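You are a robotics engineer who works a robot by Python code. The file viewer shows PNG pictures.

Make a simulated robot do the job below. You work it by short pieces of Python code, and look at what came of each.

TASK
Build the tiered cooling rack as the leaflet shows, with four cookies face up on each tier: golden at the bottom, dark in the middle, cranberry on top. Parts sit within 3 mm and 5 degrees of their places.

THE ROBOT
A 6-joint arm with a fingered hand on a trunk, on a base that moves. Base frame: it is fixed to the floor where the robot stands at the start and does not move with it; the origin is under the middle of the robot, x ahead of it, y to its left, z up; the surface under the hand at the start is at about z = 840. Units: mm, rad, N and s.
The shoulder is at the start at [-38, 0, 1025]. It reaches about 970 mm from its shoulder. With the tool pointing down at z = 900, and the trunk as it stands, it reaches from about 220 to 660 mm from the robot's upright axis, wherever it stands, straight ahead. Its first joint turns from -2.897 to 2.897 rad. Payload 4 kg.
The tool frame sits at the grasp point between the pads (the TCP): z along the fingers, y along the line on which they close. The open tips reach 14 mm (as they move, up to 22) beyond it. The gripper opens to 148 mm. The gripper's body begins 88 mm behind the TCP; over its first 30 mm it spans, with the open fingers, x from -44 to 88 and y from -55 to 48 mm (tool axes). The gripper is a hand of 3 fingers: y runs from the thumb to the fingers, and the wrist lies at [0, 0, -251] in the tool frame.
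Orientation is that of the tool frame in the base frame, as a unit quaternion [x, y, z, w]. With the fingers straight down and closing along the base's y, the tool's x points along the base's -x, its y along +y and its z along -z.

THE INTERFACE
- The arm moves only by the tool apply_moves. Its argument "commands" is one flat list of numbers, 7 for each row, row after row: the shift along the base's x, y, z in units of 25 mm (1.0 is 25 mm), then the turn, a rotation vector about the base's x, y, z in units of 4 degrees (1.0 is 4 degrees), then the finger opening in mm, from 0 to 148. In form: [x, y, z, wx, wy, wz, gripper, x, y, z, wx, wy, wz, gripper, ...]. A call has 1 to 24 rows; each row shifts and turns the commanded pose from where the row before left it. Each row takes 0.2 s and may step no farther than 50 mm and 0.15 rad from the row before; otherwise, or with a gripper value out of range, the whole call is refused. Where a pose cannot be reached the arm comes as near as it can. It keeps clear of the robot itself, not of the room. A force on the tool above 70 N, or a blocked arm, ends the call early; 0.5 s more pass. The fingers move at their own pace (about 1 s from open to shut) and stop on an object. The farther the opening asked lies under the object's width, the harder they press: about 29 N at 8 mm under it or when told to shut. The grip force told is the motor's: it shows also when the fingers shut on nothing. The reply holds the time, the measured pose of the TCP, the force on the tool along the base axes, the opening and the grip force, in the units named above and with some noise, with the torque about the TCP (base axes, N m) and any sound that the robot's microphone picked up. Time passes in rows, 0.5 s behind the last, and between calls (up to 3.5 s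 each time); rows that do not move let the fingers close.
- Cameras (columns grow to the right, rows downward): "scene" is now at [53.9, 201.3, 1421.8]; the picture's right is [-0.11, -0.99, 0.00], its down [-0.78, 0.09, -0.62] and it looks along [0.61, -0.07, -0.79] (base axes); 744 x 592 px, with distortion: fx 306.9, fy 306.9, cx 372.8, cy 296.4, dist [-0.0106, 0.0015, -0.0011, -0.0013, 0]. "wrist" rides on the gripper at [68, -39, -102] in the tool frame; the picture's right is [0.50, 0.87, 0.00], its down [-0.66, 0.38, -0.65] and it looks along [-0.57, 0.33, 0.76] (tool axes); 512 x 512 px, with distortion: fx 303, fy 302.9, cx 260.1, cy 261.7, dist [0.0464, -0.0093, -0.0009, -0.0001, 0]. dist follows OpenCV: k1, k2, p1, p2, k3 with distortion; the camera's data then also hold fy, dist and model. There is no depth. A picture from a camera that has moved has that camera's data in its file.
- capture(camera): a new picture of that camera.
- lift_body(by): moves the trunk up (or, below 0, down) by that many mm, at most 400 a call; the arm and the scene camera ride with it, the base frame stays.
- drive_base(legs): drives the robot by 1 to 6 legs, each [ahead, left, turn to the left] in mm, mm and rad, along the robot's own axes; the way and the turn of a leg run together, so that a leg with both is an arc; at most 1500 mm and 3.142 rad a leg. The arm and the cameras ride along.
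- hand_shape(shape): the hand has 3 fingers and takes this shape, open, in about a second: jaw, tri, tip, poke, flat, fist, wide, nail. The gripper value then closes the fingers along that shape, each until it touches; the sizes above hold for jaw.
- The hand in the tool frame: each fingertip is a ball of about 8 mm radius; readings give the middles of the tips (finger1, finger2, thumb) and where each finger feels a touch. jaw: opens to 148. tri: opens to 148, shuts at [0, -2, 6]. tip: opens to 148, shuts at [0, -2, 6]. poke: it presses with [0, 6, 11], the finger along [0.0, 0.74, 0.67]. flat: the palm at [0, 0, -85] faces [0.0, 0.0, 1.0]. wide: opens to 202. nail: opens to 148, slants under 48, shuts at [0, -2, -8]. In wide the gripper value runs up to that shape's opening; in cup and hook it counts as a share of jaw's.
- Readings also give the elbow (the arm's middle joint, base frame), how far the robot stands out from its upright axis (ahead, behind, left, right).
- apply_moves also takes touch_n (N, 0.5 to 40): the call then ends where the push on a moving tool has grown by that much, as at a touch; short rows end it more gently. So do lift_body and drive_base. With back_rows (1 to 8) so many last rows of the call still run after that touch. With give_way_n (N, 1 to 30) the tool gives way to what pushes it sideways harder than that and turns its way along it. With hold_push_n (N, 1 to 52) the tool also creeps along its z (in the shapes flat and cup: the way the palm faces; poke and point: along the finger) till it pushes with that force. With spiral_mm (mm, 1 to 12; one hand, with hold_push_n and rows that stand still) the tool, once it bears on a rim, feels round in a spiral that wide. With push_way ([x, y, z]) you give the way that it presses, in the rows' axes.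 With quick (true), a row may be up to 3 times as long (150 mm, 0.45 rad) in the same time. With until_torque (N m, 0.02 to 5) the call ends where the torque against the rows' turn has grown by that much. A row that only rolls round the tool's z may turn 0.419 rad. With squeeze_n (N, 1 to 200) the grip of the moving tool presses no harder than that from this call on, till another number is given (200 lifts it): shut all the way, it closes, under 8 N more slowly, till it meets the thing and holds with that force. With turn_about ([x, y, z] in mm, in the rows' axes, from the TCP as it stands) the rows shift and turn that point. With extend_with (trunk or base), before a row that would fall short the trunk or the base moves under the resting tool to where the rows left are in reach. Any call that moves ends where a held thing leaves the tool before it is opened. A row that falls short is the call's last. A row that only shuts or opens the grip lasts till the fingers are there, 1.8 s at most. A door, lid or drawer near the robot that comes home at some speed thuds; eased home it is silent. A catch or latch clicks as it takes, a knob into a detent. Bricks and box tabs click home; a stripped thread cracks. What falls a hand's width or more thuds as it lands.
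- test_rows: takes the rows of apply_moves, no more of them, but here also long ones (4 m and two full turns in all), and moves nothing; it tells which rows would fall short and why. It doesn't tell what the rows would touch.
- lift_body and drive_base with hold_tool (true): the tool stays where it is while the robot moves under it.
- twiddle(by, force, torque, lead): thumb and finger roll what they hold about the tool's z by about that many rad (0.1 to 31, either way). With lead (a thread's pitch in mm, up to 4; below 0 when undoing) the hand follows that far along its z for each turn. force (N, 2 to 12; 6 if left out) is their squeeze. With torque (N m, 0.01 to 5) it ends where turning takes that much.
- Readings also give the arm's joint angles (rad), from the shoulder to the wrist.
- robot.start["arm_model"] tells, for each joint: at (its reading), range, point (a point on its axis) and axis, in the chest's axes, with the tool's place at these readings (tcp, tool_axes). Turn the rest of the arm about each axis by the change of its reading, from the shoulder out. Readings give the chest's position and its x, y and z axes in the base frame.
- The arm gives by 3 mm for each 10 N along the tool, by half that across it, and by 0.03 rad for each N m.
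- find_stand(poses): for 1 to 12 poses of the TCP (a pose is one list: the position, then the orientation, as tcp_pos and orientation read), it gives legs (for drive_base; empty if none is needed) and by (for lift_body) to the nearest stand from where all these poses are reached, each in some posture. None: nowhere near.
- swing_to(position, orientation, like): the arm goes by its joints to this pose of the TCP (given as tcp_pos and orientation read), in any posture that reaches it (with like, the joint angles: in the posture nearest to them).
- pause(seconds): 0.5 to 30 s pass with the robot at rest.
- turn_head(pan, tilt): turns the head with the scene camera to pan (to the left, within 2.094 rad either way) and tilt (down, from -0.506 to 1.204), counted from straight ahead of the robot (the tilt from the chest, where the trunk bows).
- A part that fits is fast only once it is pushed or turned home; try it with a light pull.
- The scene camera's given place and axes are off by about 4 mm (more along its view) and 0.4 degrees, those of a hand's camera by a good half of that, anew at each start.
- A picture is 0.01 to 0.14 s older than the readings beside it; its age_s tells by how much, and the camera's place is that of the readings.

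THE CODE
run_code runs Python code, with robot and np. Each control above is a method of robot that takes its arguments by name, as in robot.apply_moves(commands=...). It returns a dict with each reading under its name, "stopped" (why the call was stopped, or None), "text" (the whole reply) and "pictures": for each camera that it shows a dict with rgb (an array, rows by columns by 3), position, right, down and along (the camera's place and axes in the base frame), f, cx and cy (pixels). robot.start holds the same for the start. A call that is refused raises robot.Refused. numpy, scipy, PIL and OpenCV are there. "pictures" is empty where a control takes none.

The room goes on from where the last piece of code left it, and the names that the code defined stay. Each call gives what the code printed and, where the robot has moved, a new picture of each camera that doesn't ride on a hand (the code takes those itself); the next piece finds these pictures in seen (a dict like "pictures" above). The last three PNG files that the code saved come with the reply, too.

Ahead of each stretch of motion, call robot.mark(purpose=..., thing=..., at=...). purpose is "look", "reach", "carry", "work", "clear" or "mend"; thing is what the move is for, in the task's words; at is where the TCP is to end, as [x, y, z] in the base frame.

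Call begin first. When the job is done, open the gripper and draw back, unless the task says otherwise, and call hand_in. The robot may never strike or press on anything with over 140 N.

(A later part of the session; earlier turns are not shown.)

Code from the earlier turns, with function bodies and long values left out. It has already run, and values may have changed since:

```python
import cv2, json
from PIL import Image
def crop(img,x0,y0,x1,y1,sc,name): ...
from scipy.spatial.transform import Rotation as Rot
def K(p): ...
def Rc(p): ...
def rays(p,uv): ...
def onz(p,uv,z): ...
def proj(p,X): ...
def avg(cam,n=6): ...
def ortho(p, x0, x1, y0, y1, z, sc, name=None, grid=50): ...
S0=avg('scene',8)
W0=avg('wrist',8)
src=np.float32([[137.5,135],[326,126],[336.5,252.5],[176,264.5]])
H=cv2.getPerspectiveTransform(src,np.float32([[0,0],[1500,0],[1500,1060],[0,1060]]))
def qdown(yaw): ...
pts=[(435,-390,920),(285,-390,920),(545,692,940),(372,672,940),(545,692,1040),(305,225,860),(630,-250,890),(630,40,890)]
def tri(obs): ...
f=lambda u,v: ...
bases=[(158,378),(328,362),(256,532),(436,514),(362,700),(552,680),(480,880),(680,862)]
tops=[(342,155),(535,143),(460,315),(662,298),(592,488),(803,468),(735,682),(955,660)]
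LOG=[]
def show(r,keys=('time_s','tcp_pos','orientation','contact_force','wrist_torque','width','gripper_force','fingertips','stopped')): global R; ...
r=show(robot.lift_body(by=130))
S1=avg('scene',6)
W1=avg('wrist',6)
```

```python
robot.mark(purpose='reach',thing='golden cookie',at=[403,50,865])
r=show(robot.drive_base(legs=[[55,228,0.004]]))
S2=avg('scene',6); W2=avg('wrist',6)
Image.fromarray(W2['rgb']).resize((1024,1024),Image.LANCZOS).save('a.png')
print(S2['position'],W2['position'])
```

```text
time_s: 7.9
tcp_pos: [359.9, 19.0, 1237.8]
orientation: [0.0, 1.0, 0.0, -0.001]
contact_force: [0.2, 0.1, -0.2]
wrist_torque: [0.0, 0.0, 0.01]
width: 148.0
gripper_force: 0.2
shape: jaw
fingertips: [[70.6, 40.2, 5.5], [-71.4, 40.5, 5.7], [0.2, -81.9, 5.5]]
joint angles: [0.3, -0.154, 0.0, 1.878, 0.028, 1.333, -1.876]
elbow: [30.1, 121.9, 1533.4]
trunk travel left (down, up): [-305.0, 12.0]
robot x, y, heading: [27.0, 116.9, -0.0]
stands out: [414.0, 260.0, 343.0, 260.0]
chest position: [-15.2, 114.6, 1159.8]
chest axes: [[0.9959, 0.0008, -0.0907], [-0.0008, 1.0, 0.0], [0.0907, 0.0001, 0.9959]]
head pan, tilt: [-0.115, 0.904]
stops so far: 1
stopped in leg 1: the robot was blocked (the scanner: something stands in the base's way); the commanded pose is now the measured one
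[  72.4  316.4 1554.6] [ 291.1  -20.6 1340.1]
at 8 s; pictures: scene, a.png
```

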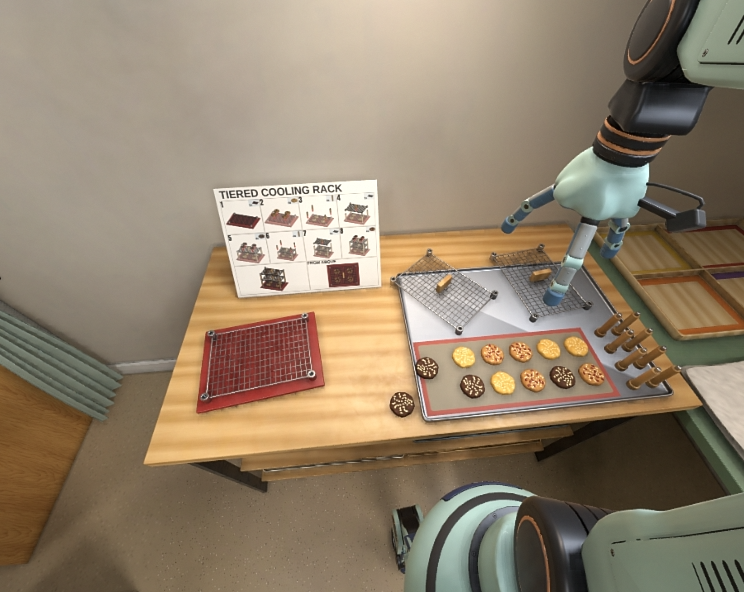

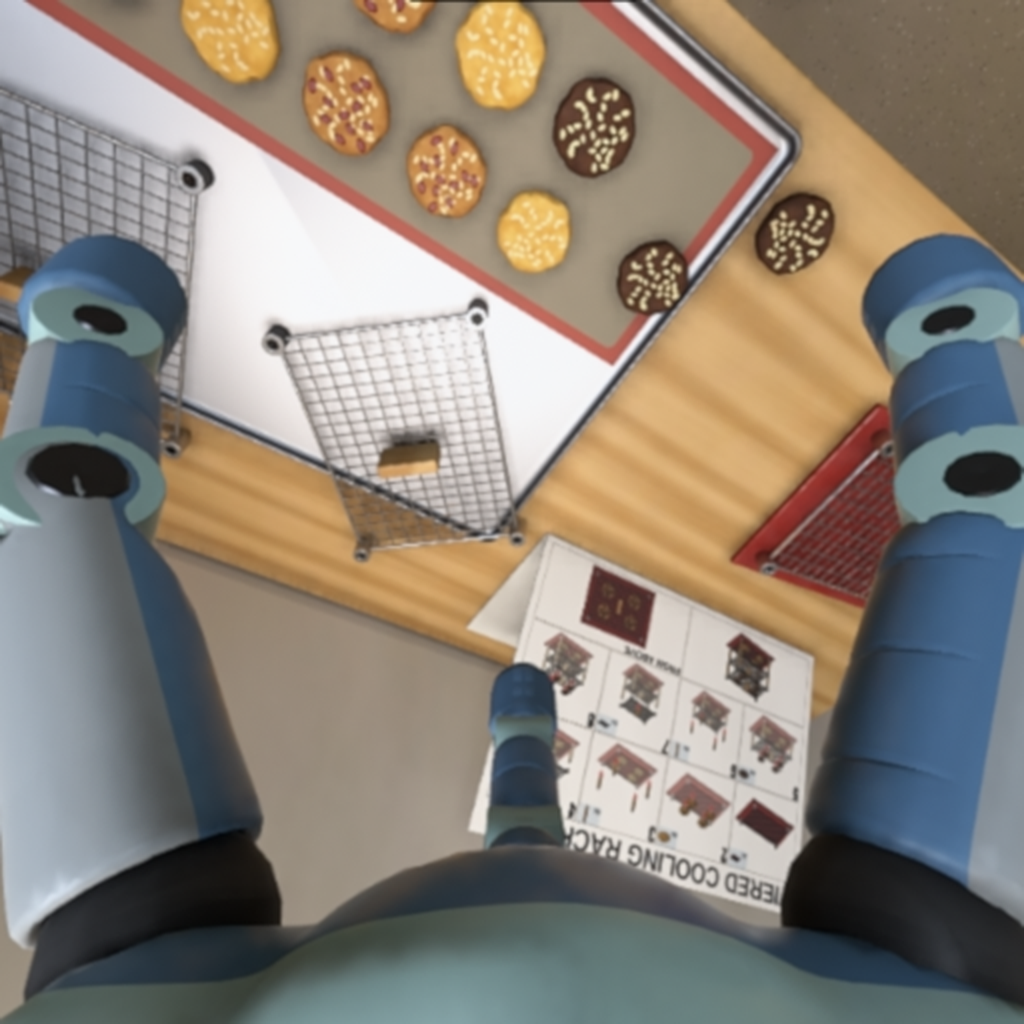

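```python
robot.mark(purpose='reach',thing='golden cookie',at=[403,50,865])
r=show(robot.drive_base(legs=[[-4,125,0]]))
S3=avg('scene',6); W3=avg('wrist',6)
Image.fromarray(W3['rgb']).resize((1024,1024),Image.LANCZOS).save('a.png')
print(S3['position'],W3['position'])
```

```text
time_s: 9.8
tcp_pos: [355.7, 141.7, 1238.0]
orientation: [0.0, 1.0, 0.001, -0.001]
contact_force: [0.2, -0.4, -0.6]
wrist_torque: [0.02, 0.01, -0.02]
width: 148.0
gripper_force: 0.0
shape: jaw
fingertips: [[70.6, 40.2, 5.5], [-71.4, 40.5, 5.7], [0.2, -81.9, 5.5]]
joint angles: [0.3, -0.154, 0.0, 1.878, 0.028, 1.333, -1.876]
elbow: [27.0, 245.4, 1536.2]
trunk travel left (down, up): [-305.0, 12.0]
robot x, y, heading: [26.1, 237.1, -0.0]
stands out: [414.0, 260.0, 341.0, 260.0]
chest position: [-17.9, 237.0, 1161.0]
chest axes: [[0.9959, 0.0009, -0.0906], [-0.0008, 1.0, 0.0011], [0.0906, -0.001, 0.9959]]
head pan, tilt: [-0.115, 0.904]
stops so far: 1
[  68.   438.4 1554.8] [ 286.7  100.7 1339.9]
at 10 s; pictures: scene, a.png
```

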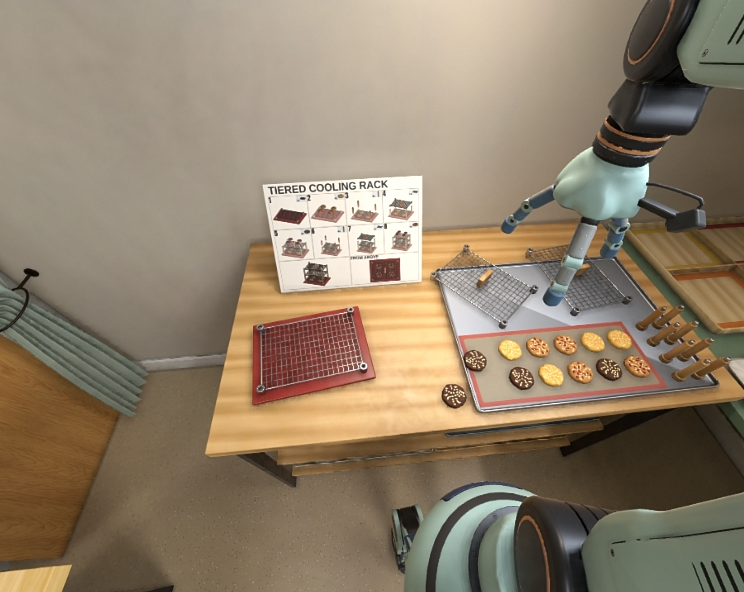

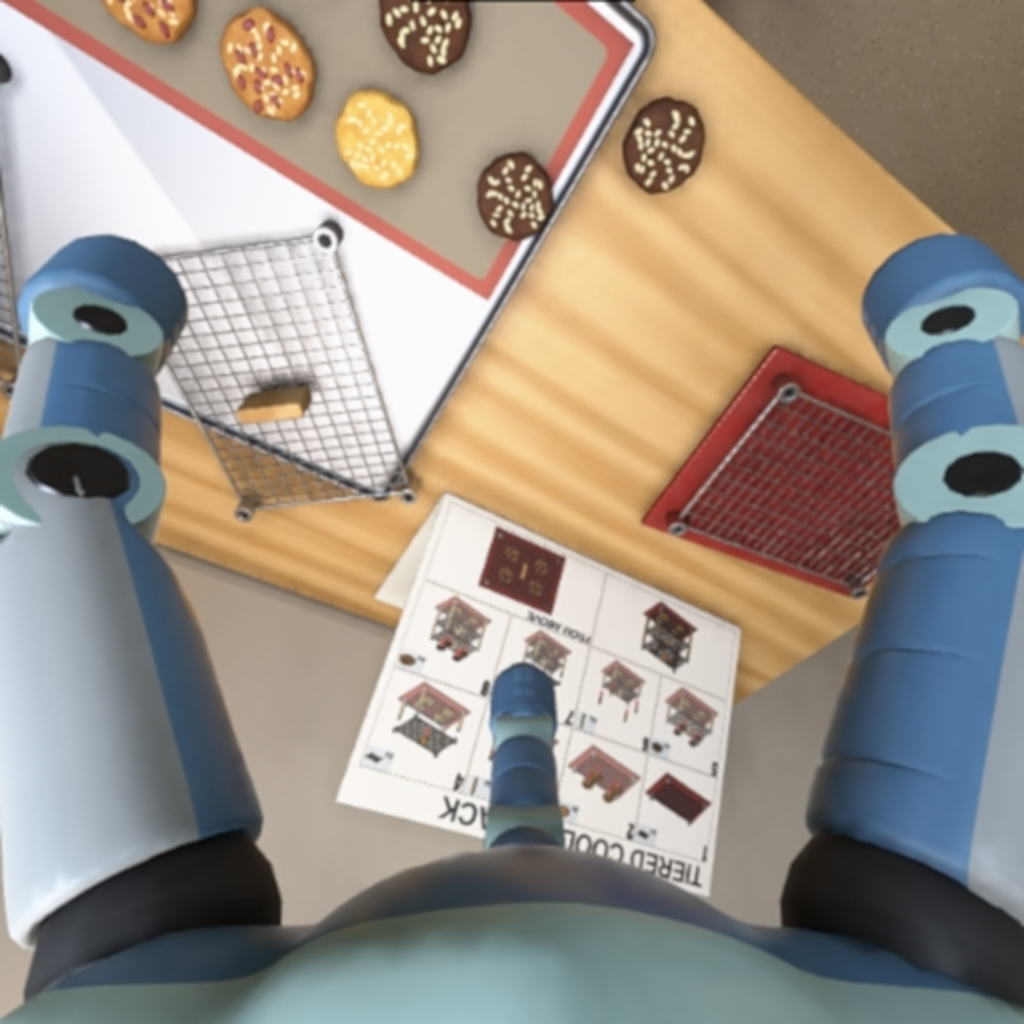

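```python
from scipy.optimize import least_squares
from scipy import ndimage as ndi
VIEWS=[]
def addview(p,cam): p['cam']=cam; VIEWS.append(p); return p
for a in (S0,S1,S2,S3): addview(a,'scene')
for a in (W0,W1,W2,W3): addview(a,'wrist')
CAL={'scene':np.zeros(6),'wrist':np.zeros(6)}
def cor(p,c=None,extra=None):
    c=CAL[p['cam']] if c is None else c
    if extra is not None: c=c+extra
    q=dict(p); M=Rc(p); q['position']=p['position']+M@c[:3]; M=M@Rot.from_rotvec(c[3:]).as_matrix()
    q['right'],q['down'],q['along']=M.T; return q
def fproj(p,P):
    c=(np.asarray(P,float).reshape(-1,3)-p['position'])@Rc(p)
    a=c[:,0]/c[:,2]; b=c[:,1]/c[:,2]; k1,k2,p1,p2,k3=p['dist']; r2=a*a+b*b; g=1+k1*r2+k2*r2*r2
    u=(a*g+2*p1*a*b+p2*(r2+2*a*a))*p['f']+p['cx']; v=(b*g+p1*(r2+2*b*b)+2*p2*a*b)*p['fy']+p['cy']
    u[(c[:,2]<=0)|(r2>3)]=-1e3
    return np.c_[u,v]
def patch(p,X,h,sc=2.):
    t=np.arange(-h*sc,h*sc+1)/sc; A,B=np.meshgrid(-t,-t,indexing='ij')
    uv=fproj(p,np.c_[X[0]+A.ravel(),X[1]+B.ravel(),np.full(A.size,X[2])]).astype(np.float32)
    return cv2.remap(p['rgb'],uv[:,0].reshape(A.shape),uv[:,1].reshape(A.shape),cv2.INTER_CUBIC)
def match(ref,p,X,h,srch=10,sc=2.,blur=2.):
    g=lambda im: cv2.GaussianBlur(im.astype(np.float32),(0,0),blur)
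    T=g(patch(ref,X,h,sc)); I=g(patch(p,X,h+srch,sc))
    m=cv2.matchTemplate(I,T,cv2.TM_CCOEFF_NORMED); i,j=np.unravel_index(m.argmax(),m.shape)
    if min(i,j)==0 or i==m.shape[0]-1 or j==m.shape[1]-1: return None,0
    di=(m[i-1,j]-m[i+1,j])/(2*(m[i-1,j]-2*m[i,j]+m[i+1,j])); dj=(m[i,j-1]-m[i,j+1])/(2*(m[i,j-1]-2*m[i,j]+m[i,j+1]))
    Y=np.array(X,float)-[(i+di)/sc-srch,(j+dj)/sc-srch,0]
    return fproj(p,Y)[0],m[i,j]
F={ 'g1':(402,53,852),'c1':(400,-23,852),'c2':(398,-97,852),'g2':(397,-171,852),'g3':(395,-246,852),
    'd1':(326,54,852),'g4':(324,-20,852),'c3':(322,-95,852),'d2':(321,-170,852),'c4':(319,-245,852),'d3':(384,150,856),'d4':(303,223,850),
    'm1':(461,168,843),'m2':(272,168,843),'m3':(452,-291,843),'m4':(266,-291,843),
    'b1':(398,434,868),'b2':(570,451,868),'b3':(541,690,868),'b4':(369,672,868),
    'r1':(478,41,868),'r2':(586,-95,868),'r3':(488,-175,868)}
F={k:np.array(v,float) for k,v in F.items()}
rows_=[]
for k in F:
    rows_.append(np.hstack([patch(v,F[k],22,1.5) for v in VIEWS]))
Image.fromarray(np.hstack([np.vstack(rows_[:12]),np.vstack(rows_[12:]+[rows_[0]*0])])).resize((1608,1206)).save('a.png')
```

```text
at 10 s; pictures: a.png
```

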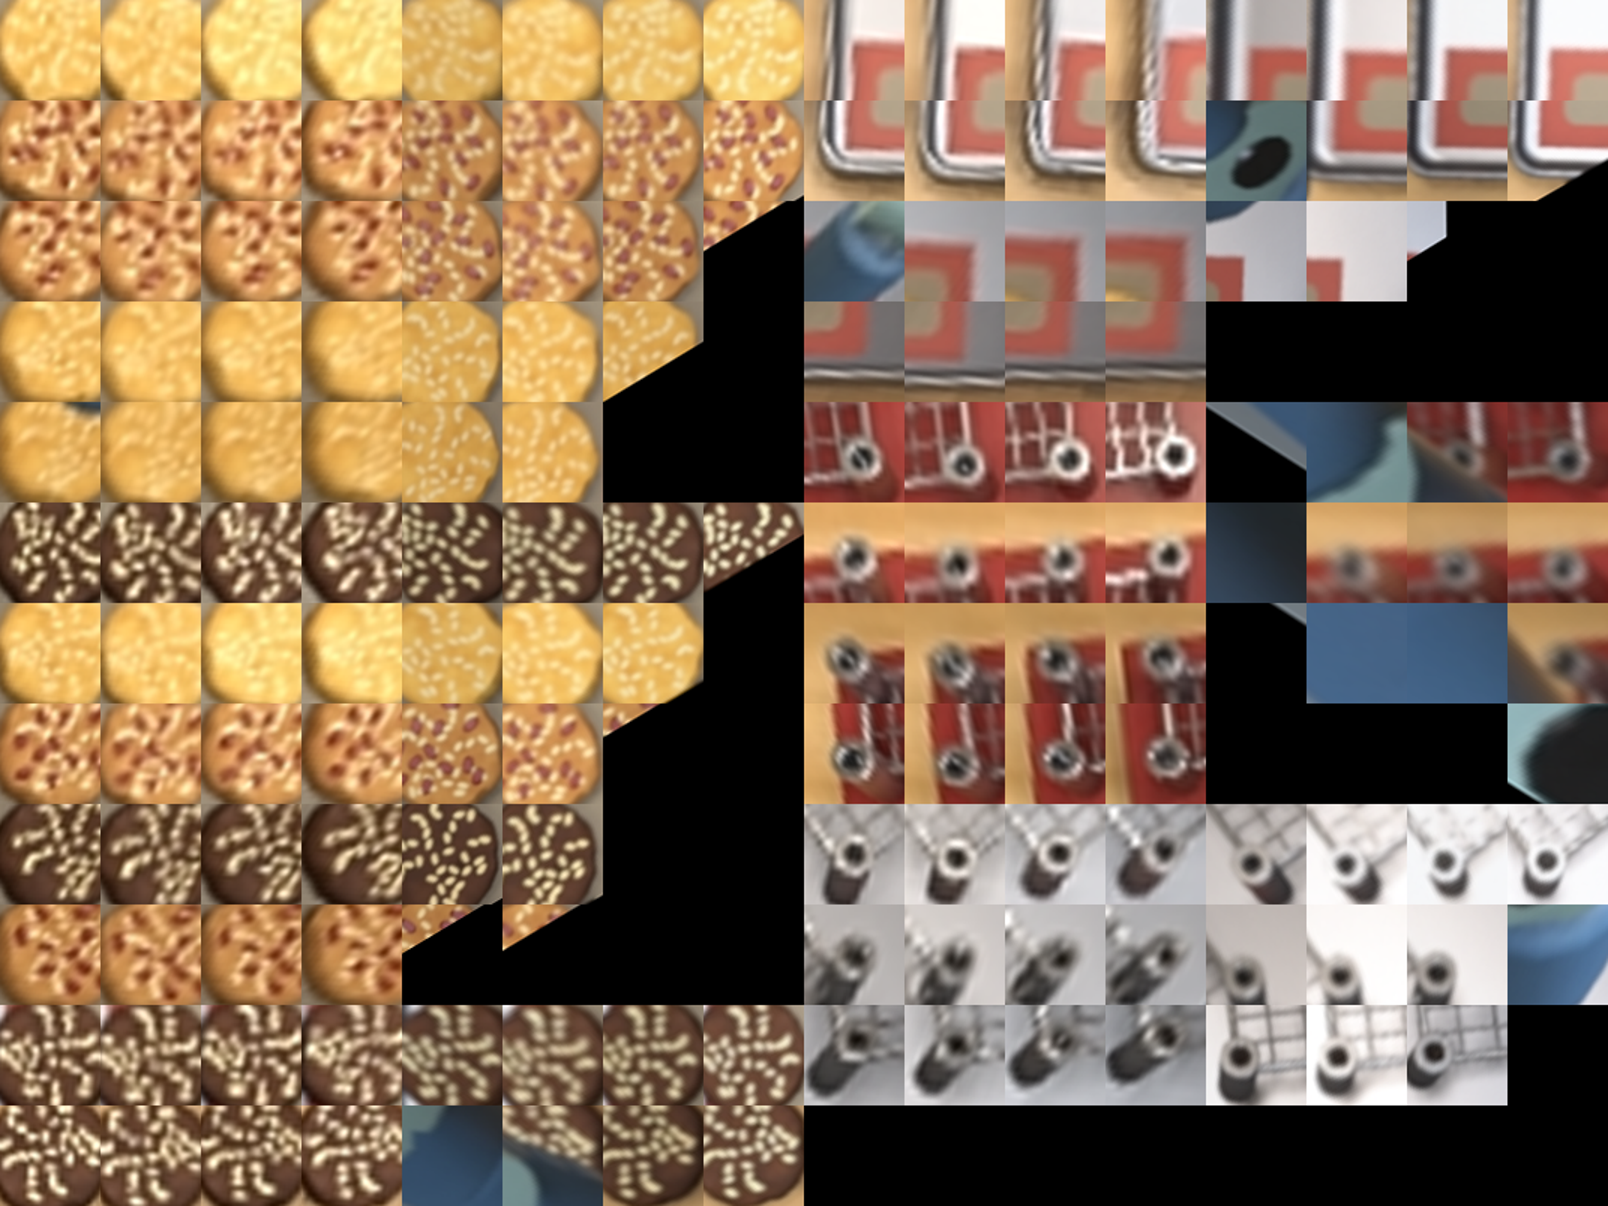

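```python
for v,s_ in zip(VIEWS,[0,0,1,2,0,0,1,2]): v['stand']=s_
STAND=2
def ring(p,X,ri=4.5,ro=8.5,srch=9,sc=4.):
    # dark hole with bright ring: returns pixel of centre
    h=int(ro+1); t=np.arange(-h*sc,h*sc+1)/sc; rr=np.hypot(*np.meshgrid(t,t))
    M=(rr<=ro-.5).astype(np.float32); T=cv2.GaussianBlur((rr>ri).astype(np.float32),(0,0),sc*1.0)
    I=patch(p,X,h+srch,sc).astype(np.float32)[...,1]
    m=cv2.matchTemplate(I,T,cv2.TM_CCOEFF_NORMED,mask=M); m[~np.isfinite(m)]=0
    i,j=np.unravel_index(m.argmax(),m.shape)
    if min(i,j)==0 or i==m.shape[0]-1 or j==m.shape[1]-1: return None,0,None
    di=(m[i-1,j]-m[i+1,j])/(2*(m[i-1,j]-2*m[i,j]+m[i+1,j])); dj=(m[i,j-1]-m[i,j+1])/(2*(m[i,j-1]-2*m[i,j]+m[i,j+1]))
    Y=np.array(X,float)-[(i+di)/sc-srch,(j+dj)/sc-srch,0]
    return fproj(p,Y)[0],m[i,j],Y
OBS=[]
vis={'g1':range(8),'c1':range(7),'c2':range(7),'g2':range(6),'g3':range(1,6),'d1':range(7),'g4':range(7),'c3':range(6),'d2':range(6),'c4':range(4),'d3':range(8),'d4':[0,1,2,3,6,7]}
refs={'g1':7,'c1':4,'c2':4,'g2':4,'g3':4,'d1':4,'g4':4,'c3':4,'d2':4,'c4':0,'d3':7,'d4':7}
for k in vis:
    for i in vis[k]:
        uv,sc_=match(VIEWS[refs[k]],VIEWS[i],F[k],20 if k[0]!='g' else 30,srch=12,blur=3)
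        if sc_>0.75: OBS.append((k,i,uv,0.35 if k[0]!='g' else 0.7))
vis2={'b1':[0,1,2,3,7],'b2':[0,1,2,3,6,7],'b3':[0,1,2,3],'b4':[0,1,2,3],'r1':range(8),'r2':range(7),'r3':[0,1,4,5,6]}
for k in vis2:
    for i in vis2[k]:
        uv,sc_,Y=ring(VIEWS[i],F[k],ri=4,ro=8,srch=11)
        if sc_>0.55: OBS.append((k,i,uv,0.35))
print(len(OBS))
SOFF={}
def world(p,c=None,so=None,extra=None):
    q=cor(p,c,extra); so=SOFF.get(p['stand']) if so is None else so
    if so is not None:
        Rz=Rot.from_euler('z',so[2]).as_matrix(); c0=np.array([0,150,0.])
        q['position']=Rz@(q['position']-c0)+c0+[so[0],so[1],0]; q['right'],q['down'],q['along']=(Rz@Rc(q)).T
    return q
def BA(prn=True,zprior={}):
    keys=sorted({o[0] for o in OBS}); ki={k:i for i,k in enumerate(keys)}
    stands=sorted({v['stand'] for v in VIEWS}-{STAND}); nv=len(VIEWS)
    byv={}
    for k,i,uv,s_ in OBS: byv.setdefault(i,[]).append((ki[k],uv,s_))
    byv={i:(np.array([a[0] for a in l]),np.array([a[1] for a in l]),np.array([a[2] for a in l])) for i,l in byv.items()}
    def unpack(x):
        cal={'scene':x[:6],'wrist':x[6:12]}; o=12
        so={s_:x[o+3*j:o+3*j+3] for j,s_ in enumerate(stands)}; so[STAND]=np.zeros(3); o+=3*len(stands)
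        ex=x[o:o+6*nv].reshape(nv,6); o+=6*nv
        return cal,so,ex,x[o:].reshape(-1,3)
    def res(x):
        cal,so,ex,P=unpack(x); out=[]
        for i,(ix,uv,s_) in byv.items():
            v=VIEWS[i]; q=world(v,cal[v['cam']],so[v['stand']],ex[i]); out.append(((fproj(q,P[ix])-uv)/s_[:,None]).ravel())
        out.append(cal['scene']/[3,3,5,.005,.005,.005]); out.append(cal['wrist']/[1.7,1.7,2.5,.003,.003,.003])
        for s_ in stands: out.append(so[s_]/[4,4,.005])
        out.append((ex/[.3,.3,.3,.0007,.0007,.0007]).ravel())
        out.append(np.array([(P[ki[k],2]-z)/s_ for k,(z,s_) in zprior.items()]))
        return np.concatenate(out)
    x0=np.r_[CAL['scene'],CAL['wrist'],np.concatenate([SOFF.get(s_,np.zeros(3)) for s_ in stands]),np.zeros(6*nv),np.concatenate([F[k] for k in keys])]
    sol=least_squares(res,x0,loss='soft_l1',f_scale=2.,x_scale='jac',max_nfev=30)
    cal,so,ex,P=unpack(sol.x); CAL.update(cal); SOFF.clear(); SOFF.update(so)
    for k in keys: F[k]=P[ki[k]]
    sd=np.sqrt(np.diag(np.linalg.inv(sol.jac.T@sol.jac)))
    if prn:
        print('rms',np.sqrt(np.mean(sol.fun[:2*len(OBS)]**2)))
        for n,o in (('scene',0),('wrist',6)): print(n,cal[n][:3],np.degrees(cal[n][3:]),'sd',sd[o:o+3],np.degrees(sd[o+3:o+6]))
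        print({s_:(so[s_]*[1,1,1000]).round(1) for s_ in so})
        for k in keys: print(k,F[k],sd[-3*len(keys):].reshape(-1,3)[ki[k]])
BA()
```

```text
96
rms 0.43437154690474455
scene [-2.76  3.38  8.39] [ 0.07 -0.06  0.19] sd [2.38 2.45 3.  ] [0.17 0.16 0.17]
wrist [-0.83  0.55 -2.53] [-0.12 -0.22 -0.28] sd [1.66 1.62 2.7 ] [0.14 0.17 0.17]
{0: array([ 1.8, -1.7, -1.5]), 1: array([ 0.4, -1.4, -1.7]), 2: array([0., 0., 0.])}
b1 [396.3  428.35 867.38] [2.67 2.34 3.42]
b2 [565.54 447.04 869.19] [2.98 2.54 3.52]
b3 [538.56 687.4  868.22] [3.69 3.17 4.5 ]
b4 [368.2  668.28 867.6 ] [3.12 2.83 4.1 ]
c1 [402.33 -27.24 853.54] [2.59 2.38 3.1 ]
c2 [ 400.46 -101.43  853.73] [2.67 2.51 3.2 ]
c3 [323.7  -99.7  855.05] [2.62 2.48 3.51]
c4 [ 318.24 -236.22  851.91] [3.21 4.07 5.15]
d1 [327.8   49.43 853.53] [2.49 2.27 3.01]
d2 [ 322.43 -174.44  857.2 ] [ 3.44  2.92 13.65]
d3 [387.11 147.69 852.73] [2.49 2.2  3.05]
d4 [304.91 221.16 846.71] [2.47 2.15 3.18]
g1 [404.68  49.84 851.67] [2.58 2.32 3.24]
g2 [ 398.94 -175.76  854.97] [ 5.31  2.95 13.46]
g3 [ 398.39 -252.06  851.19] [ 4.61  4.06 10.9 ]
g4 [326.17 -24.3  852.94] [2.57 2.39 3.42]
r1 [480.05  42.23 863.03] [2.61 2.34 3.06]
r2 [584.36 -93.15 864.12] [3.01 2.65 3.29]
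r3 [ 495.15 -173.47  862.43] [2.94 2.74 3.37]
at 10 s; pictures: none, as the robot has not moved
```

```python
def Rdown(yaw): return Rot.from_euler('z',yaw,degrees=True)*Rot.from_quat([0,1,0,0])
def brief(r):
    global R
    R=r; LOG.append({k:v for k,v in r.items() if k!='pictures'})
    e=(Rot.from_quat(r['orientation'])*Rot.from_quat([0,1,0,0]).inv()).as_euler('xyz',degrees=True)
    skip=('time_s','tcp_pos','orientation','contact_force','wrist_torque','width','gripper_force','shape','fingertips','joint angles','elbow','trunk travel','robot x','stands out','chest','head pan','stops so far')
    print('t',r['time_s'],'tcp',r['tcp_pos'],'rpy',e.round(1),'F',r['contact_force'],'T',r['wrist_torque'],'w',r['width'],'g',r['gripper_force'],'tips',r['fingertips'])
    for l in r['text'].split('\n'):
        if not l.startswith(skip): print('   ',l)
    return r
def curve(pts,rad=60):
    pts=[np.array(p,float) for p in pts]; out=[pts[0]]
    for i in range(1,len(pts)-1):
        a,b,c=pts[i-1],pts[i],pts[i+1]; la,lc=np.linalg.norm(b-a),np.linalg.norm(c-b)
        ra=min(rad,la*(.5 if i>1 else .6)); rc=min(rad,lc*(.5 if i<len(pts)-2 else .6))
        p0=b+(a-b)/la*ra; p2=b+(c-b)/lc*rc
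        out+=[(1-t)**2*p0+2*t*(1-t)*b+t*t*p2 for t in np.linspace(0,1,15)]
    out.append(pts[-1]); return np.array(out)
GRIP=148
def plan(pts,yaw=None,grip=None,vmax=46,v0=12,v1=10,acc=14,gf=(0,1),rf=(0,1),rad=60,rot=None,nmin=1):
    C=curve([R['tcp_pos']]+list(pts),rad); s=np.r_[0,np.cumsum(np.linalg.norm(np.diff(C,axis=0),axis=1))]; L=s[-1]
    R0=Rot.from_quat(R['orientation']); R1=rot if rot is not None else (R0 if yaw is None else Rdown(yaw)); rv=(R1*R0.inv()).as_rotvec()
    g1=GRIP if grip is None else grip
    for n in range(nmin,200):
        k=np.arange(n); st=np.minimum(np.minimum(v0+acc*k,v1+acc*k[::-1]),vmax).astype(float)
        if st.sum()<L: continue
        ss=np.r_[0,np.cumsum(st)]/st.sum()
        fr=np.clip((ss-rf[0])/(rf[1]-rf[0]),0,1)
        if np.diff(fr).max()*np.linalg.norm(rv)<0.145: break
    P=np.c_[[np.interp(ss*L,s,C[:,j]) for j in range(3)]].T
    g=GRIP+(g1-GRIP)*np.clip((ss[1:]-gf[0])/(gf[1]-gf[0]),0,1)
    return np.c_[np.diff(P,axis=0)/25,np.outer(np.diff(fr),np.degrees(rv))/4,g]
def run(rows,quiet=False,**kw):
    global GRIP
    rows=np.array(rows,float).reshape(-1,7)
    for i in range(0,len(rows),24):
        r=robot.apply_moves(commands=[round(float(x),5) for x in rows[i:i+24].ravel()],**kw); GRIP=rows[i:i+24][-1,6]
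        brief(r)
        if r['stopped']: break
    return r
def test(rows):
    rows=np.array(rows,float).reshape(-1,7); print(len(rows),'rows;',robot.test_rows(commands=[round(float(x),5) for x in rows[:24].ravel()])['text'])
def still(n,g=None): return np.tile([0,0,0,0,0,0,GRIP if g is None else g],(n,1)).astype(float)
def look(name='a.png',n=4,keep=True):
    w=avg('wrist',n); w['cam']='wrist'; w['stand']=STAND; w['tcp']=np.array(R['tcp_pos']); w['q']=R['orientation']
    if keep: VIEWS.append(w)
    if name: Image.fromarray(w['rgb']).resize((1024,1024),Image.LANCZOS).save(name)
    return w
rows=plan([(404.7,50,1010),(404.7,50,915)],yaw=-30,grip=72,rf=(0,.8),gf=(0,.8))
test(rows)
robot.mark(purpose='reach',thing='golden cookie',at=[404.7,50,863])
run(rows); W=look(); print(R['text'])
```

```text
11 rows; every row is in reach
fingertips at the last pose, as now bent (base frame): [[363.0, 121.0, 909.0], [486.0, 50.0, 909.0], [363.0, -21.0, 909.0]]
t 12.4 tcp [403.3, 50.4, 916.4] rpy [ -0.1   0.3 -29.8] F [0.3, 0.7, 0.6] T [-0.02, -0.01, -0.02] w 71.0 g 0.0 tips [[37.9, 22.5, 5.7], [-38.4, 21.9, 5.9], [0.3, -43.3, 5.9]]
    joints allow a turn about the tool's z of: [4.538, -1.396]
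time_s: 12.4
tcp_pos: [403.3, 50.4, 916.4]
orientation: [0.257, 0.966, 0.0, -0.003]
contact_force: [0.3, 0.7, 0.6]
wrist_torque: [-0.02, -0.01, -0.02]
width: 71.0
gripper_force: 0.0
shape: jaw
fingertips: [[37.9, 22.5, 5.7], [-38.4, 21.9, 5.9], [0.3, -43.3, 5.9]]
joint angles: [0.449, 0.496, 0.0, 2.059, 0.077, 0.511, -1.564]
elbow: [227.4, 146.3, 1449.7]
joints allow a turn about the tool's z of: [4.538, -1.396]
trunk travel left (down, up): [-305.0, 12.0]
robot x, y, heading: [25.1, 238.9, -0.003]
stands out: [456.0, 260.0, 343.0, 261.0]
chest position: [-18.6, 238.7, 1160.2]
chest axes: [[0.9959, 0.0008, -0.0907], [-0.0008, 1.0, 0.0], [0.0907, 0.0001, 0.9959]]
head pan, tilt: [-0.115, 0.904]
stops so far: 1
at 12 s; pictures: scene, a.png
```

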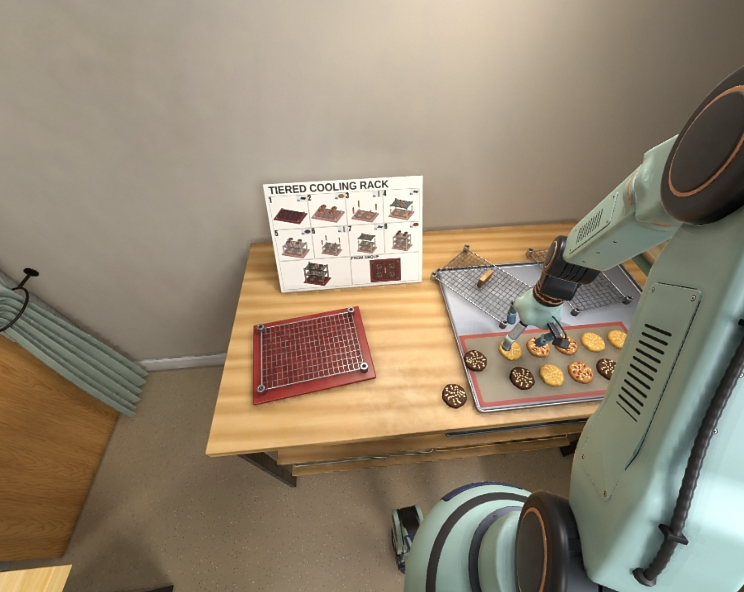

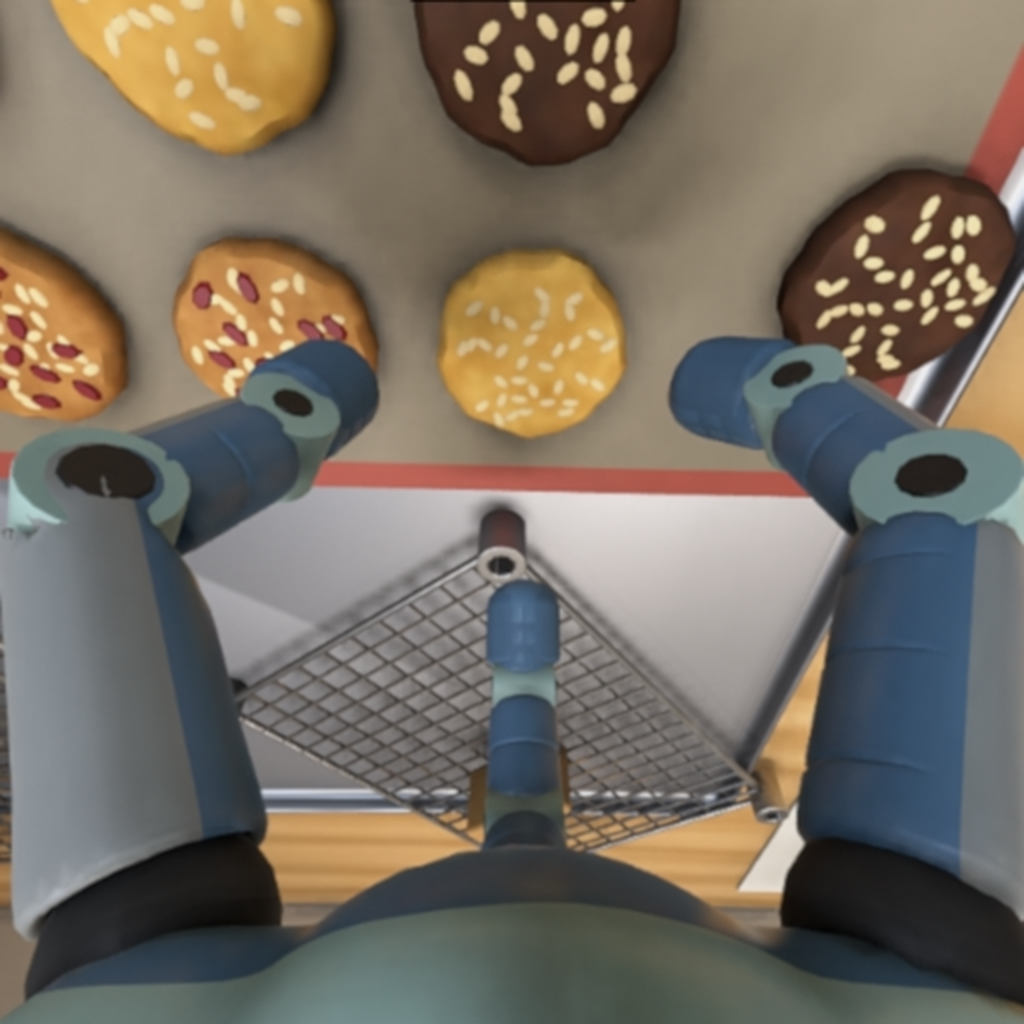

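```python
i=len(VIEWS)-1
for k,h in (('g1',24),('d3',14),('c1',10),('d1',9)):
    ref=world(VIEWS[refs[k]]); X=F[k].copy()
    uv,sc_=match(ref,world(W),X,h,srch=6,blur=3); print(k,sc_)
    if sc_>0.8 and k in('g1','d3'): OBS.append((k,i,uv,0.7))
uv,sc_,Y=ring(world(W),F['r1'],ri=4,ro=8,srch=6); print(sc_,Y); OBS.append(('r1',i,uv,0.5))
BA()
ortho(world(W),330,520,-70,200,847,5,'a.png',grid=20)
def outline(p,X,R0=28,sc=4.):
    # edge points on rays from the centre, robust circle fit, in the plane z=X[2]
    X=np.array(X,float)
    for it in range(2):
        h=R0+12; I=cv2.GaussianBlur(cv2.cvtColor(patch(p,X,h,sc),cv2.COLOR_RGB2LAB).astype(np.float32),(0,0),2)
        rr=np.arange(R0-7,R0+7,.25); pts=[]
        for a in np.radians(np.arange(0,360,5)):
            pr=np.stack([ndi.map_coordinates(I[...,c],[(h-rr*np.cos(a))*sc,(h-rr*np.sin(a))*sc],order=1) for c in range(3)],1)
            g=np.linalg.norm(np.gradient(pr*[.35,1,1],axis=0),axis=1); pts.append(rr[g.argmax()]*np.array([np.cos(a),np.sin(a)]))
        pts=np.array(pts)
        s=least_squares(lambda c:np.linalg.norm(pts-c[:2],axis=1)-c[2],[0,0,R0],loss='cauchy',f_scale=.8)
        X[:2]+=s.x[:2]
    return X,s.x[2],np.median(np.abs(s.fun))
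for z in (843,847,851): print(outline(world(W),[404,50,z]))
```

```text
g1 0.8552117
d3 0.94385666
c1 0.55746514
d1 0.52491874
0.9141691 [479.87  42.51 863.03]
rms 0.44658391792753793
scene [-2.8   3.23  9.06] [ 0.06 -0.08  0.23] sd [2.12 2.34 2.54] [0.16 0.14 0.16]
wrist [-0.21  0.75 -2.07] [-0.12 -0.16 -0.22] sd [1.32 1.51 2.16] [0.11 0.14 0.15]
{0: array([ 1.6, -1. , -1.6]), 1: array([ 0.3, -1. , -1.8]), 2: array([0., 0., 0.])}
b1 [395.74 428.78 868.76] [2.03 1.73 3.02]
b2 [564.48 447.34 870.59] [2.37 1.98 3.06]
b3 [537.84 687.14 869.59] [3.31 2.75 4.23]
b4 [367.89 668.15 869.01] [2.65 2.38 3.82]
c1 [401.61 -25.56 854.55] [1.69 1.34 2.58]
c2 [399.73 -99.54 854.67] [1.76 1.38 2.67]
c3 [323.19 -97.81 856.05] [1.7  1.35 3.01]
c4 [ 317.68 -234.01  852.69] [2.44 3.39 4.7 ]
d1 [327.31  50.93 854.61] [1.59 1.27 2.54]
d2 [ 321.81 -172.27  858.78] [ 2.7   1.82 13.54]
d3 [386.41 148.94 854.04] [1.63 1.3  2.52]
d4 [304.52 222.21 848.02] [1.64 1.31 2.73]
g1 [404.05  51.44 852.92] [1.71 1.33 2.73]
g2 [ 398.24 -173.67  855.71] [ 4.85  1.93 13.37]
g3 [ 397.82 -249.88  851.41] [ 4.08  3.33 10.87]
g4 [325.67 -22.6  853.94] [1.67 1.36 2.99]
r1 [479.12  43.6  864.06] [1.74 1.39 2.45]
r2 [583.06 -91.34 865.02] [2.11 1.62 2.72]
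r3 [ 494.09 -171.39  863.29] [2.04 1.56 2.82]
(array([407.45,  52.94, 843.  ]), np.float64(29.38019664631847), np.float64(0.38831886019477935))
(array([405.64,  52.88, 847.  ]), np.float64(28.732801329585087), np.float64(0.439559528675769))
(array([403.75,  52.8 , 851.  ]), np.float64(28.050471240501686), np.float64(0.4029862118329106))
at 12 s; pictures: a.png
```

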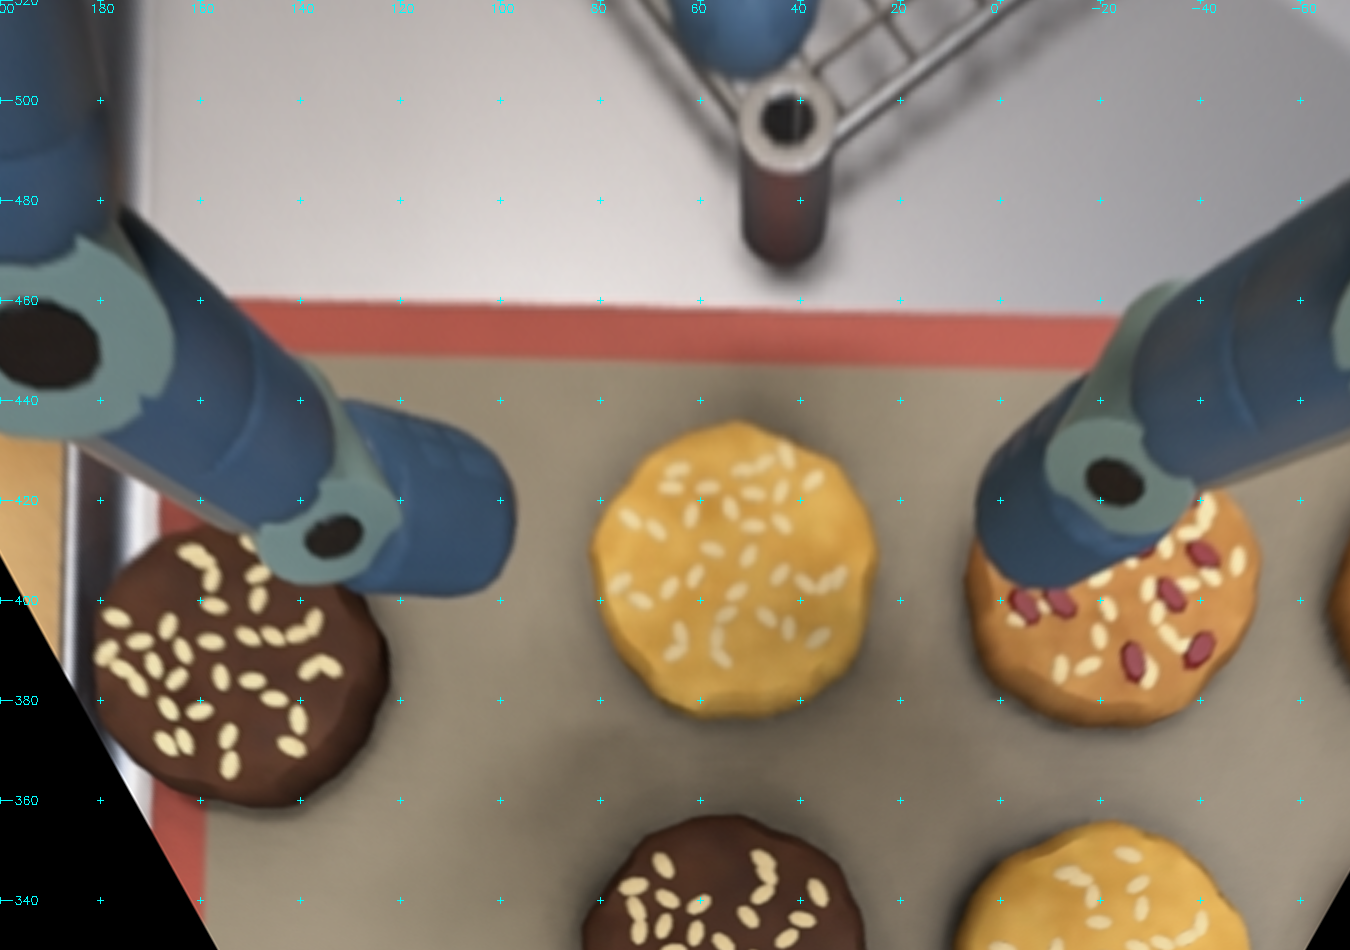

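```python
robot.mark(purpose='reach',thing='golden cookie',at=[405,52.5,856])
run(plan([(405,52.5,864)],yaw=-30,v1=6))
def down(d,step,g=None):
    n=int(np.ceil(abs(d)/step)); return np.tile([0,0,-d/n/25,0,0,0,GRIP if g is None else g],(n,1))
run(down(16,1.5),touch_n=2.5); print(R['text'])
W=look()
```

```text
t 13.5 tcp [405.7, 53.4, 864.1] rpy [  0.1  -0.2 -30.4] F [0.6, 0.2, 0.4] T [-0.01, 0.02, 0.04] w 70.6 g 0.0 tips [[37.9, 22.5, 5.7], [-38.4, 21.9, 5.9], [0.3, -43.3, 5.9]]
    joints allow a turn about the tool's z of: [4.538, -1.396]
t 14.6 tcp [405.2, 53.6, 861.9] rpy [  0.   -0.5 -30.3] F [-0.3, 0.6, 0.8] T [-0.01, -0.08, 0.05] w 70.8 g 0.0 tips [[37.9, 22.5, 5.7], [-36.7, 22.7, 6.0], [0.3, -43.3, 5.9]]
    touch: [-, [-55.2, 29.2, -4.7], -]
    joints allow a turn about the tool's z of: [4.538, -1.396]
    stopped in row 3: the force on the tool changed by as much as was asked; the commanded pose now lies on the row's line, as far along as the tool got
time_s: 14.6
tcp_pos: [405.2, 53.6, 861.9]
orientation: [0.261, 0.965, -0.001, 0.004]
contact_force: [-0.3, 0.6, 0.8]
wrist_torque: [-0.01, -0.08, 0.05]
width: 70.8
gripper_force: 0.0
shape: jaw
fingertips: [[37.9, 22.5, 5.7], [-36.7, 22.7, 6.0], [0.3, -43.3, 5.9]]
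touch: [-, [-55.2, 29.2, -4.7], -]
joint angles: [0.44, 0.62, 0.0, 2.058, 0.108, 0.377, -1.581]
elbow: [259.4, 135.4, 1417.4]
joints allow a turn about the tool's z of: [4.538, -1.396]
trunk travel left (down, up): [-305.0, 12.0]
robot x, y, heading: [25.1, 238.9, -0.003]
stands out: [458.0, 260.0, 343.0, 260.0]
chest position: [-18.8, 238.8, 1160.2]
chest axes: [[0.9959, 0.0008, -0.0906], [-0.0008, 1.0, -0.0001], [0.0906, 0.0001, 0.9959]]
head pan, tilt: [-0.115, 0.904]
stops so far: 1
stopped in row 3: the force on the tool changed by as much as was asked; the commanded pose now lies on the row's line, as far along as the tool got
at 15 s; pictures: scene, a.png
```

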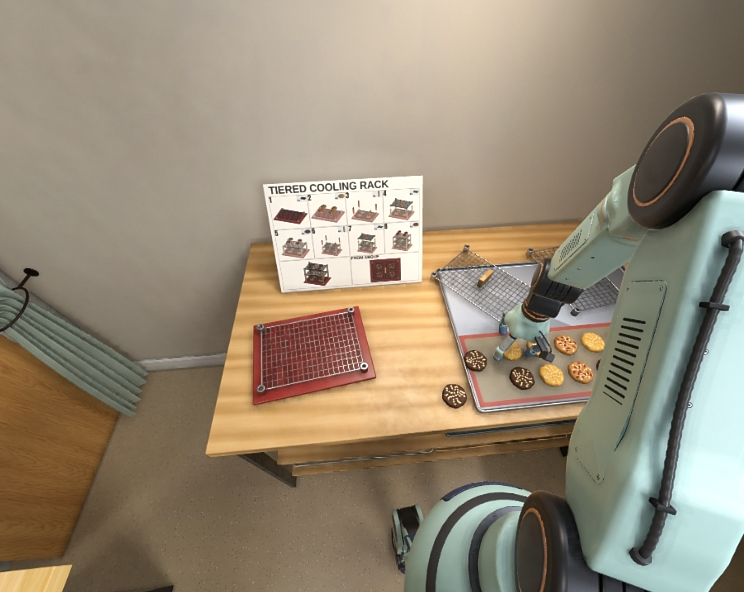

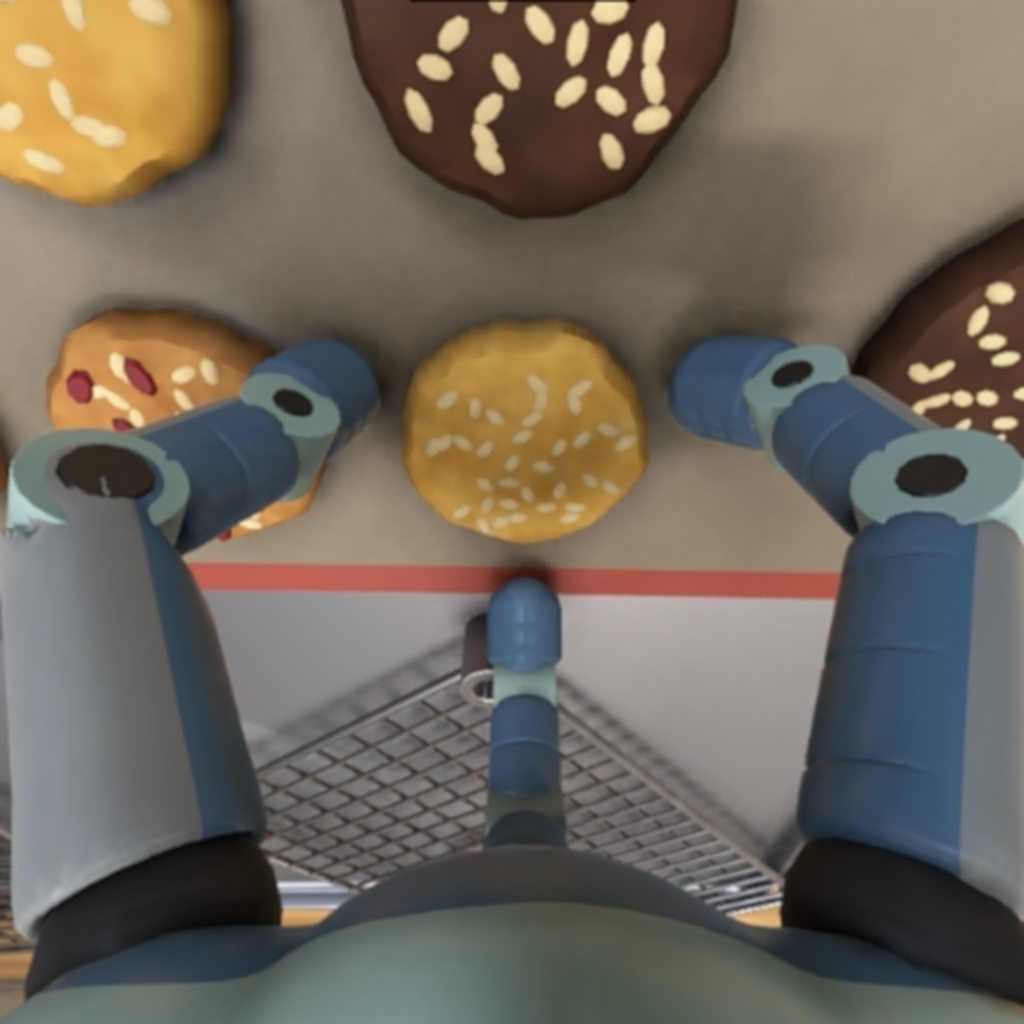

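```python
for z in (843,847,851): print(outline(world(W),[404,52,z]))
print(onz(world(W),[[487/2-.25,686/2-.25]],864))
def toolcam(p):
    q=cor(p); Rt=Rot.from_quat(p['q']).as_matrix(); q=dict(q); q['position']=Rt.T@(q['position']-p['tcp']); q['right'],q['down'],q['along']=(Rt.T@Rc(q)).T; return q
T=toolcam(W); print(T['position'],T['along'])
def onplane(q,uv,n,d):
    r_=rays(q,uv); n=np.array(n,float); return q['position']+r_*((d-q['position']@n)/(r_@n))[:,None]
print('thumb joints',onplane(T,np.array([[292,402],[105,472]])/2,[1,0,0],10))
W0['tcp']=np.array([332,-96.6,1107.8]); W0['q']=[0,1,.001,-.001]
print('open',onplane(toolcam(W0),np.array([[100,319],[78,470]])/2,[1,0,0],10))
print(fproj(T,R['fingertips'])*2)
im=ortho(world(W),360,520,-40,140,847,6,'a.png',grid=20)
```

```text
(array([408.39,  53.49, 843.  ]), np.float64(30.393853101398037), np.float64(0.5099770918298692))
(array([405.72,  53.47, 847.  ]), np.float64(29.407469865752457), np.float64(0.4321670907994548))
(array([402.98,  53.5 , 851.  ]), np.float64(28.40345013640529), np.float64(0.4198178541239699))
[[477.64  43.27 864.  ]]
[  68.07  -39.99 -104.43] [-0.57  0.33  0.76]
thumb joints [[ 10.   -46.54 -22.06]
 [ 10.   -59.4  -49.16]]
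open [[ 10.   -73.6  -22.1 ]
 [ 10.   -62.72 -49.76]]
[[717.29 379.53]
 [526.26 597.99]
 [334.3  375.77]]
at 15 s; pictures: a.png
```

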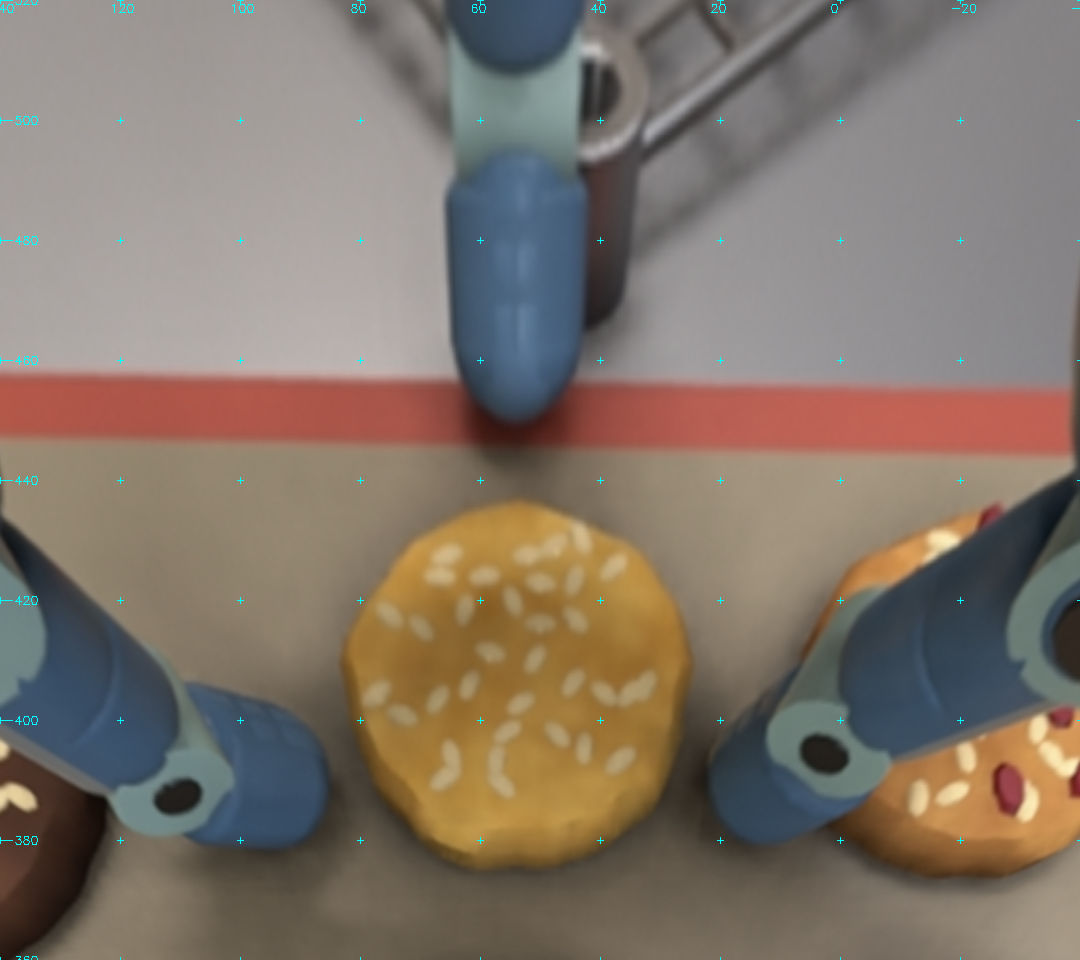

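```python
print('f1 joints',onplane(T,np.array([[792,374],[931,475]])/2,[.5,-.866,0],9)@np.array([[.866,0],[.5,0],[0,1]]))
print('f1 open',onplane(toolcam(W0),np.array([[947,319],[982,474]])/2,[.5,-.866,0],9)@np.array([[.866,0],[.5,0],[0,1]]))
robot.mark(purpose='reach',thing='golden cookie',at=[404.7,53,856])
rows=np.vstack([plan([(404.7,53,860)],yaw=-23.5,grip=65,nmin=2),down(9,1.5,65)])
run(rows,touch_n=2.5)
W=look()
```

```text
f1 joints [[ 53.22 -17.23]
 [ 58.75 -47.4 ]]
f1 open [[ 73.63 -19.43]
 [ 63.31 -49.13]]
t 15.9 tcp [404.7, 52.9, 859.9] rpy [  0.1   0.  -23.7] F [0.5, -0.2, 2.4] T [0.02, 0.0, 0.04] w 65.7 g 0.1 tips [[36.4, 21.2, 6.1], [-36.1, 21.0, 5.8], [0.3, -40.1, 5.6]]
    touch: [[35.3, 21.7, 16.3], [-36.0, 20.3, 14.7], -]
    joints allow a turn about the tool's z of: [4.712, -1.222]
    stopped in row 4: the force on the tool changed by as much as was asked; the commanded pose now lies on the row's line, as far along as the tool got
at 16 s; pictures: scene, a.png
```

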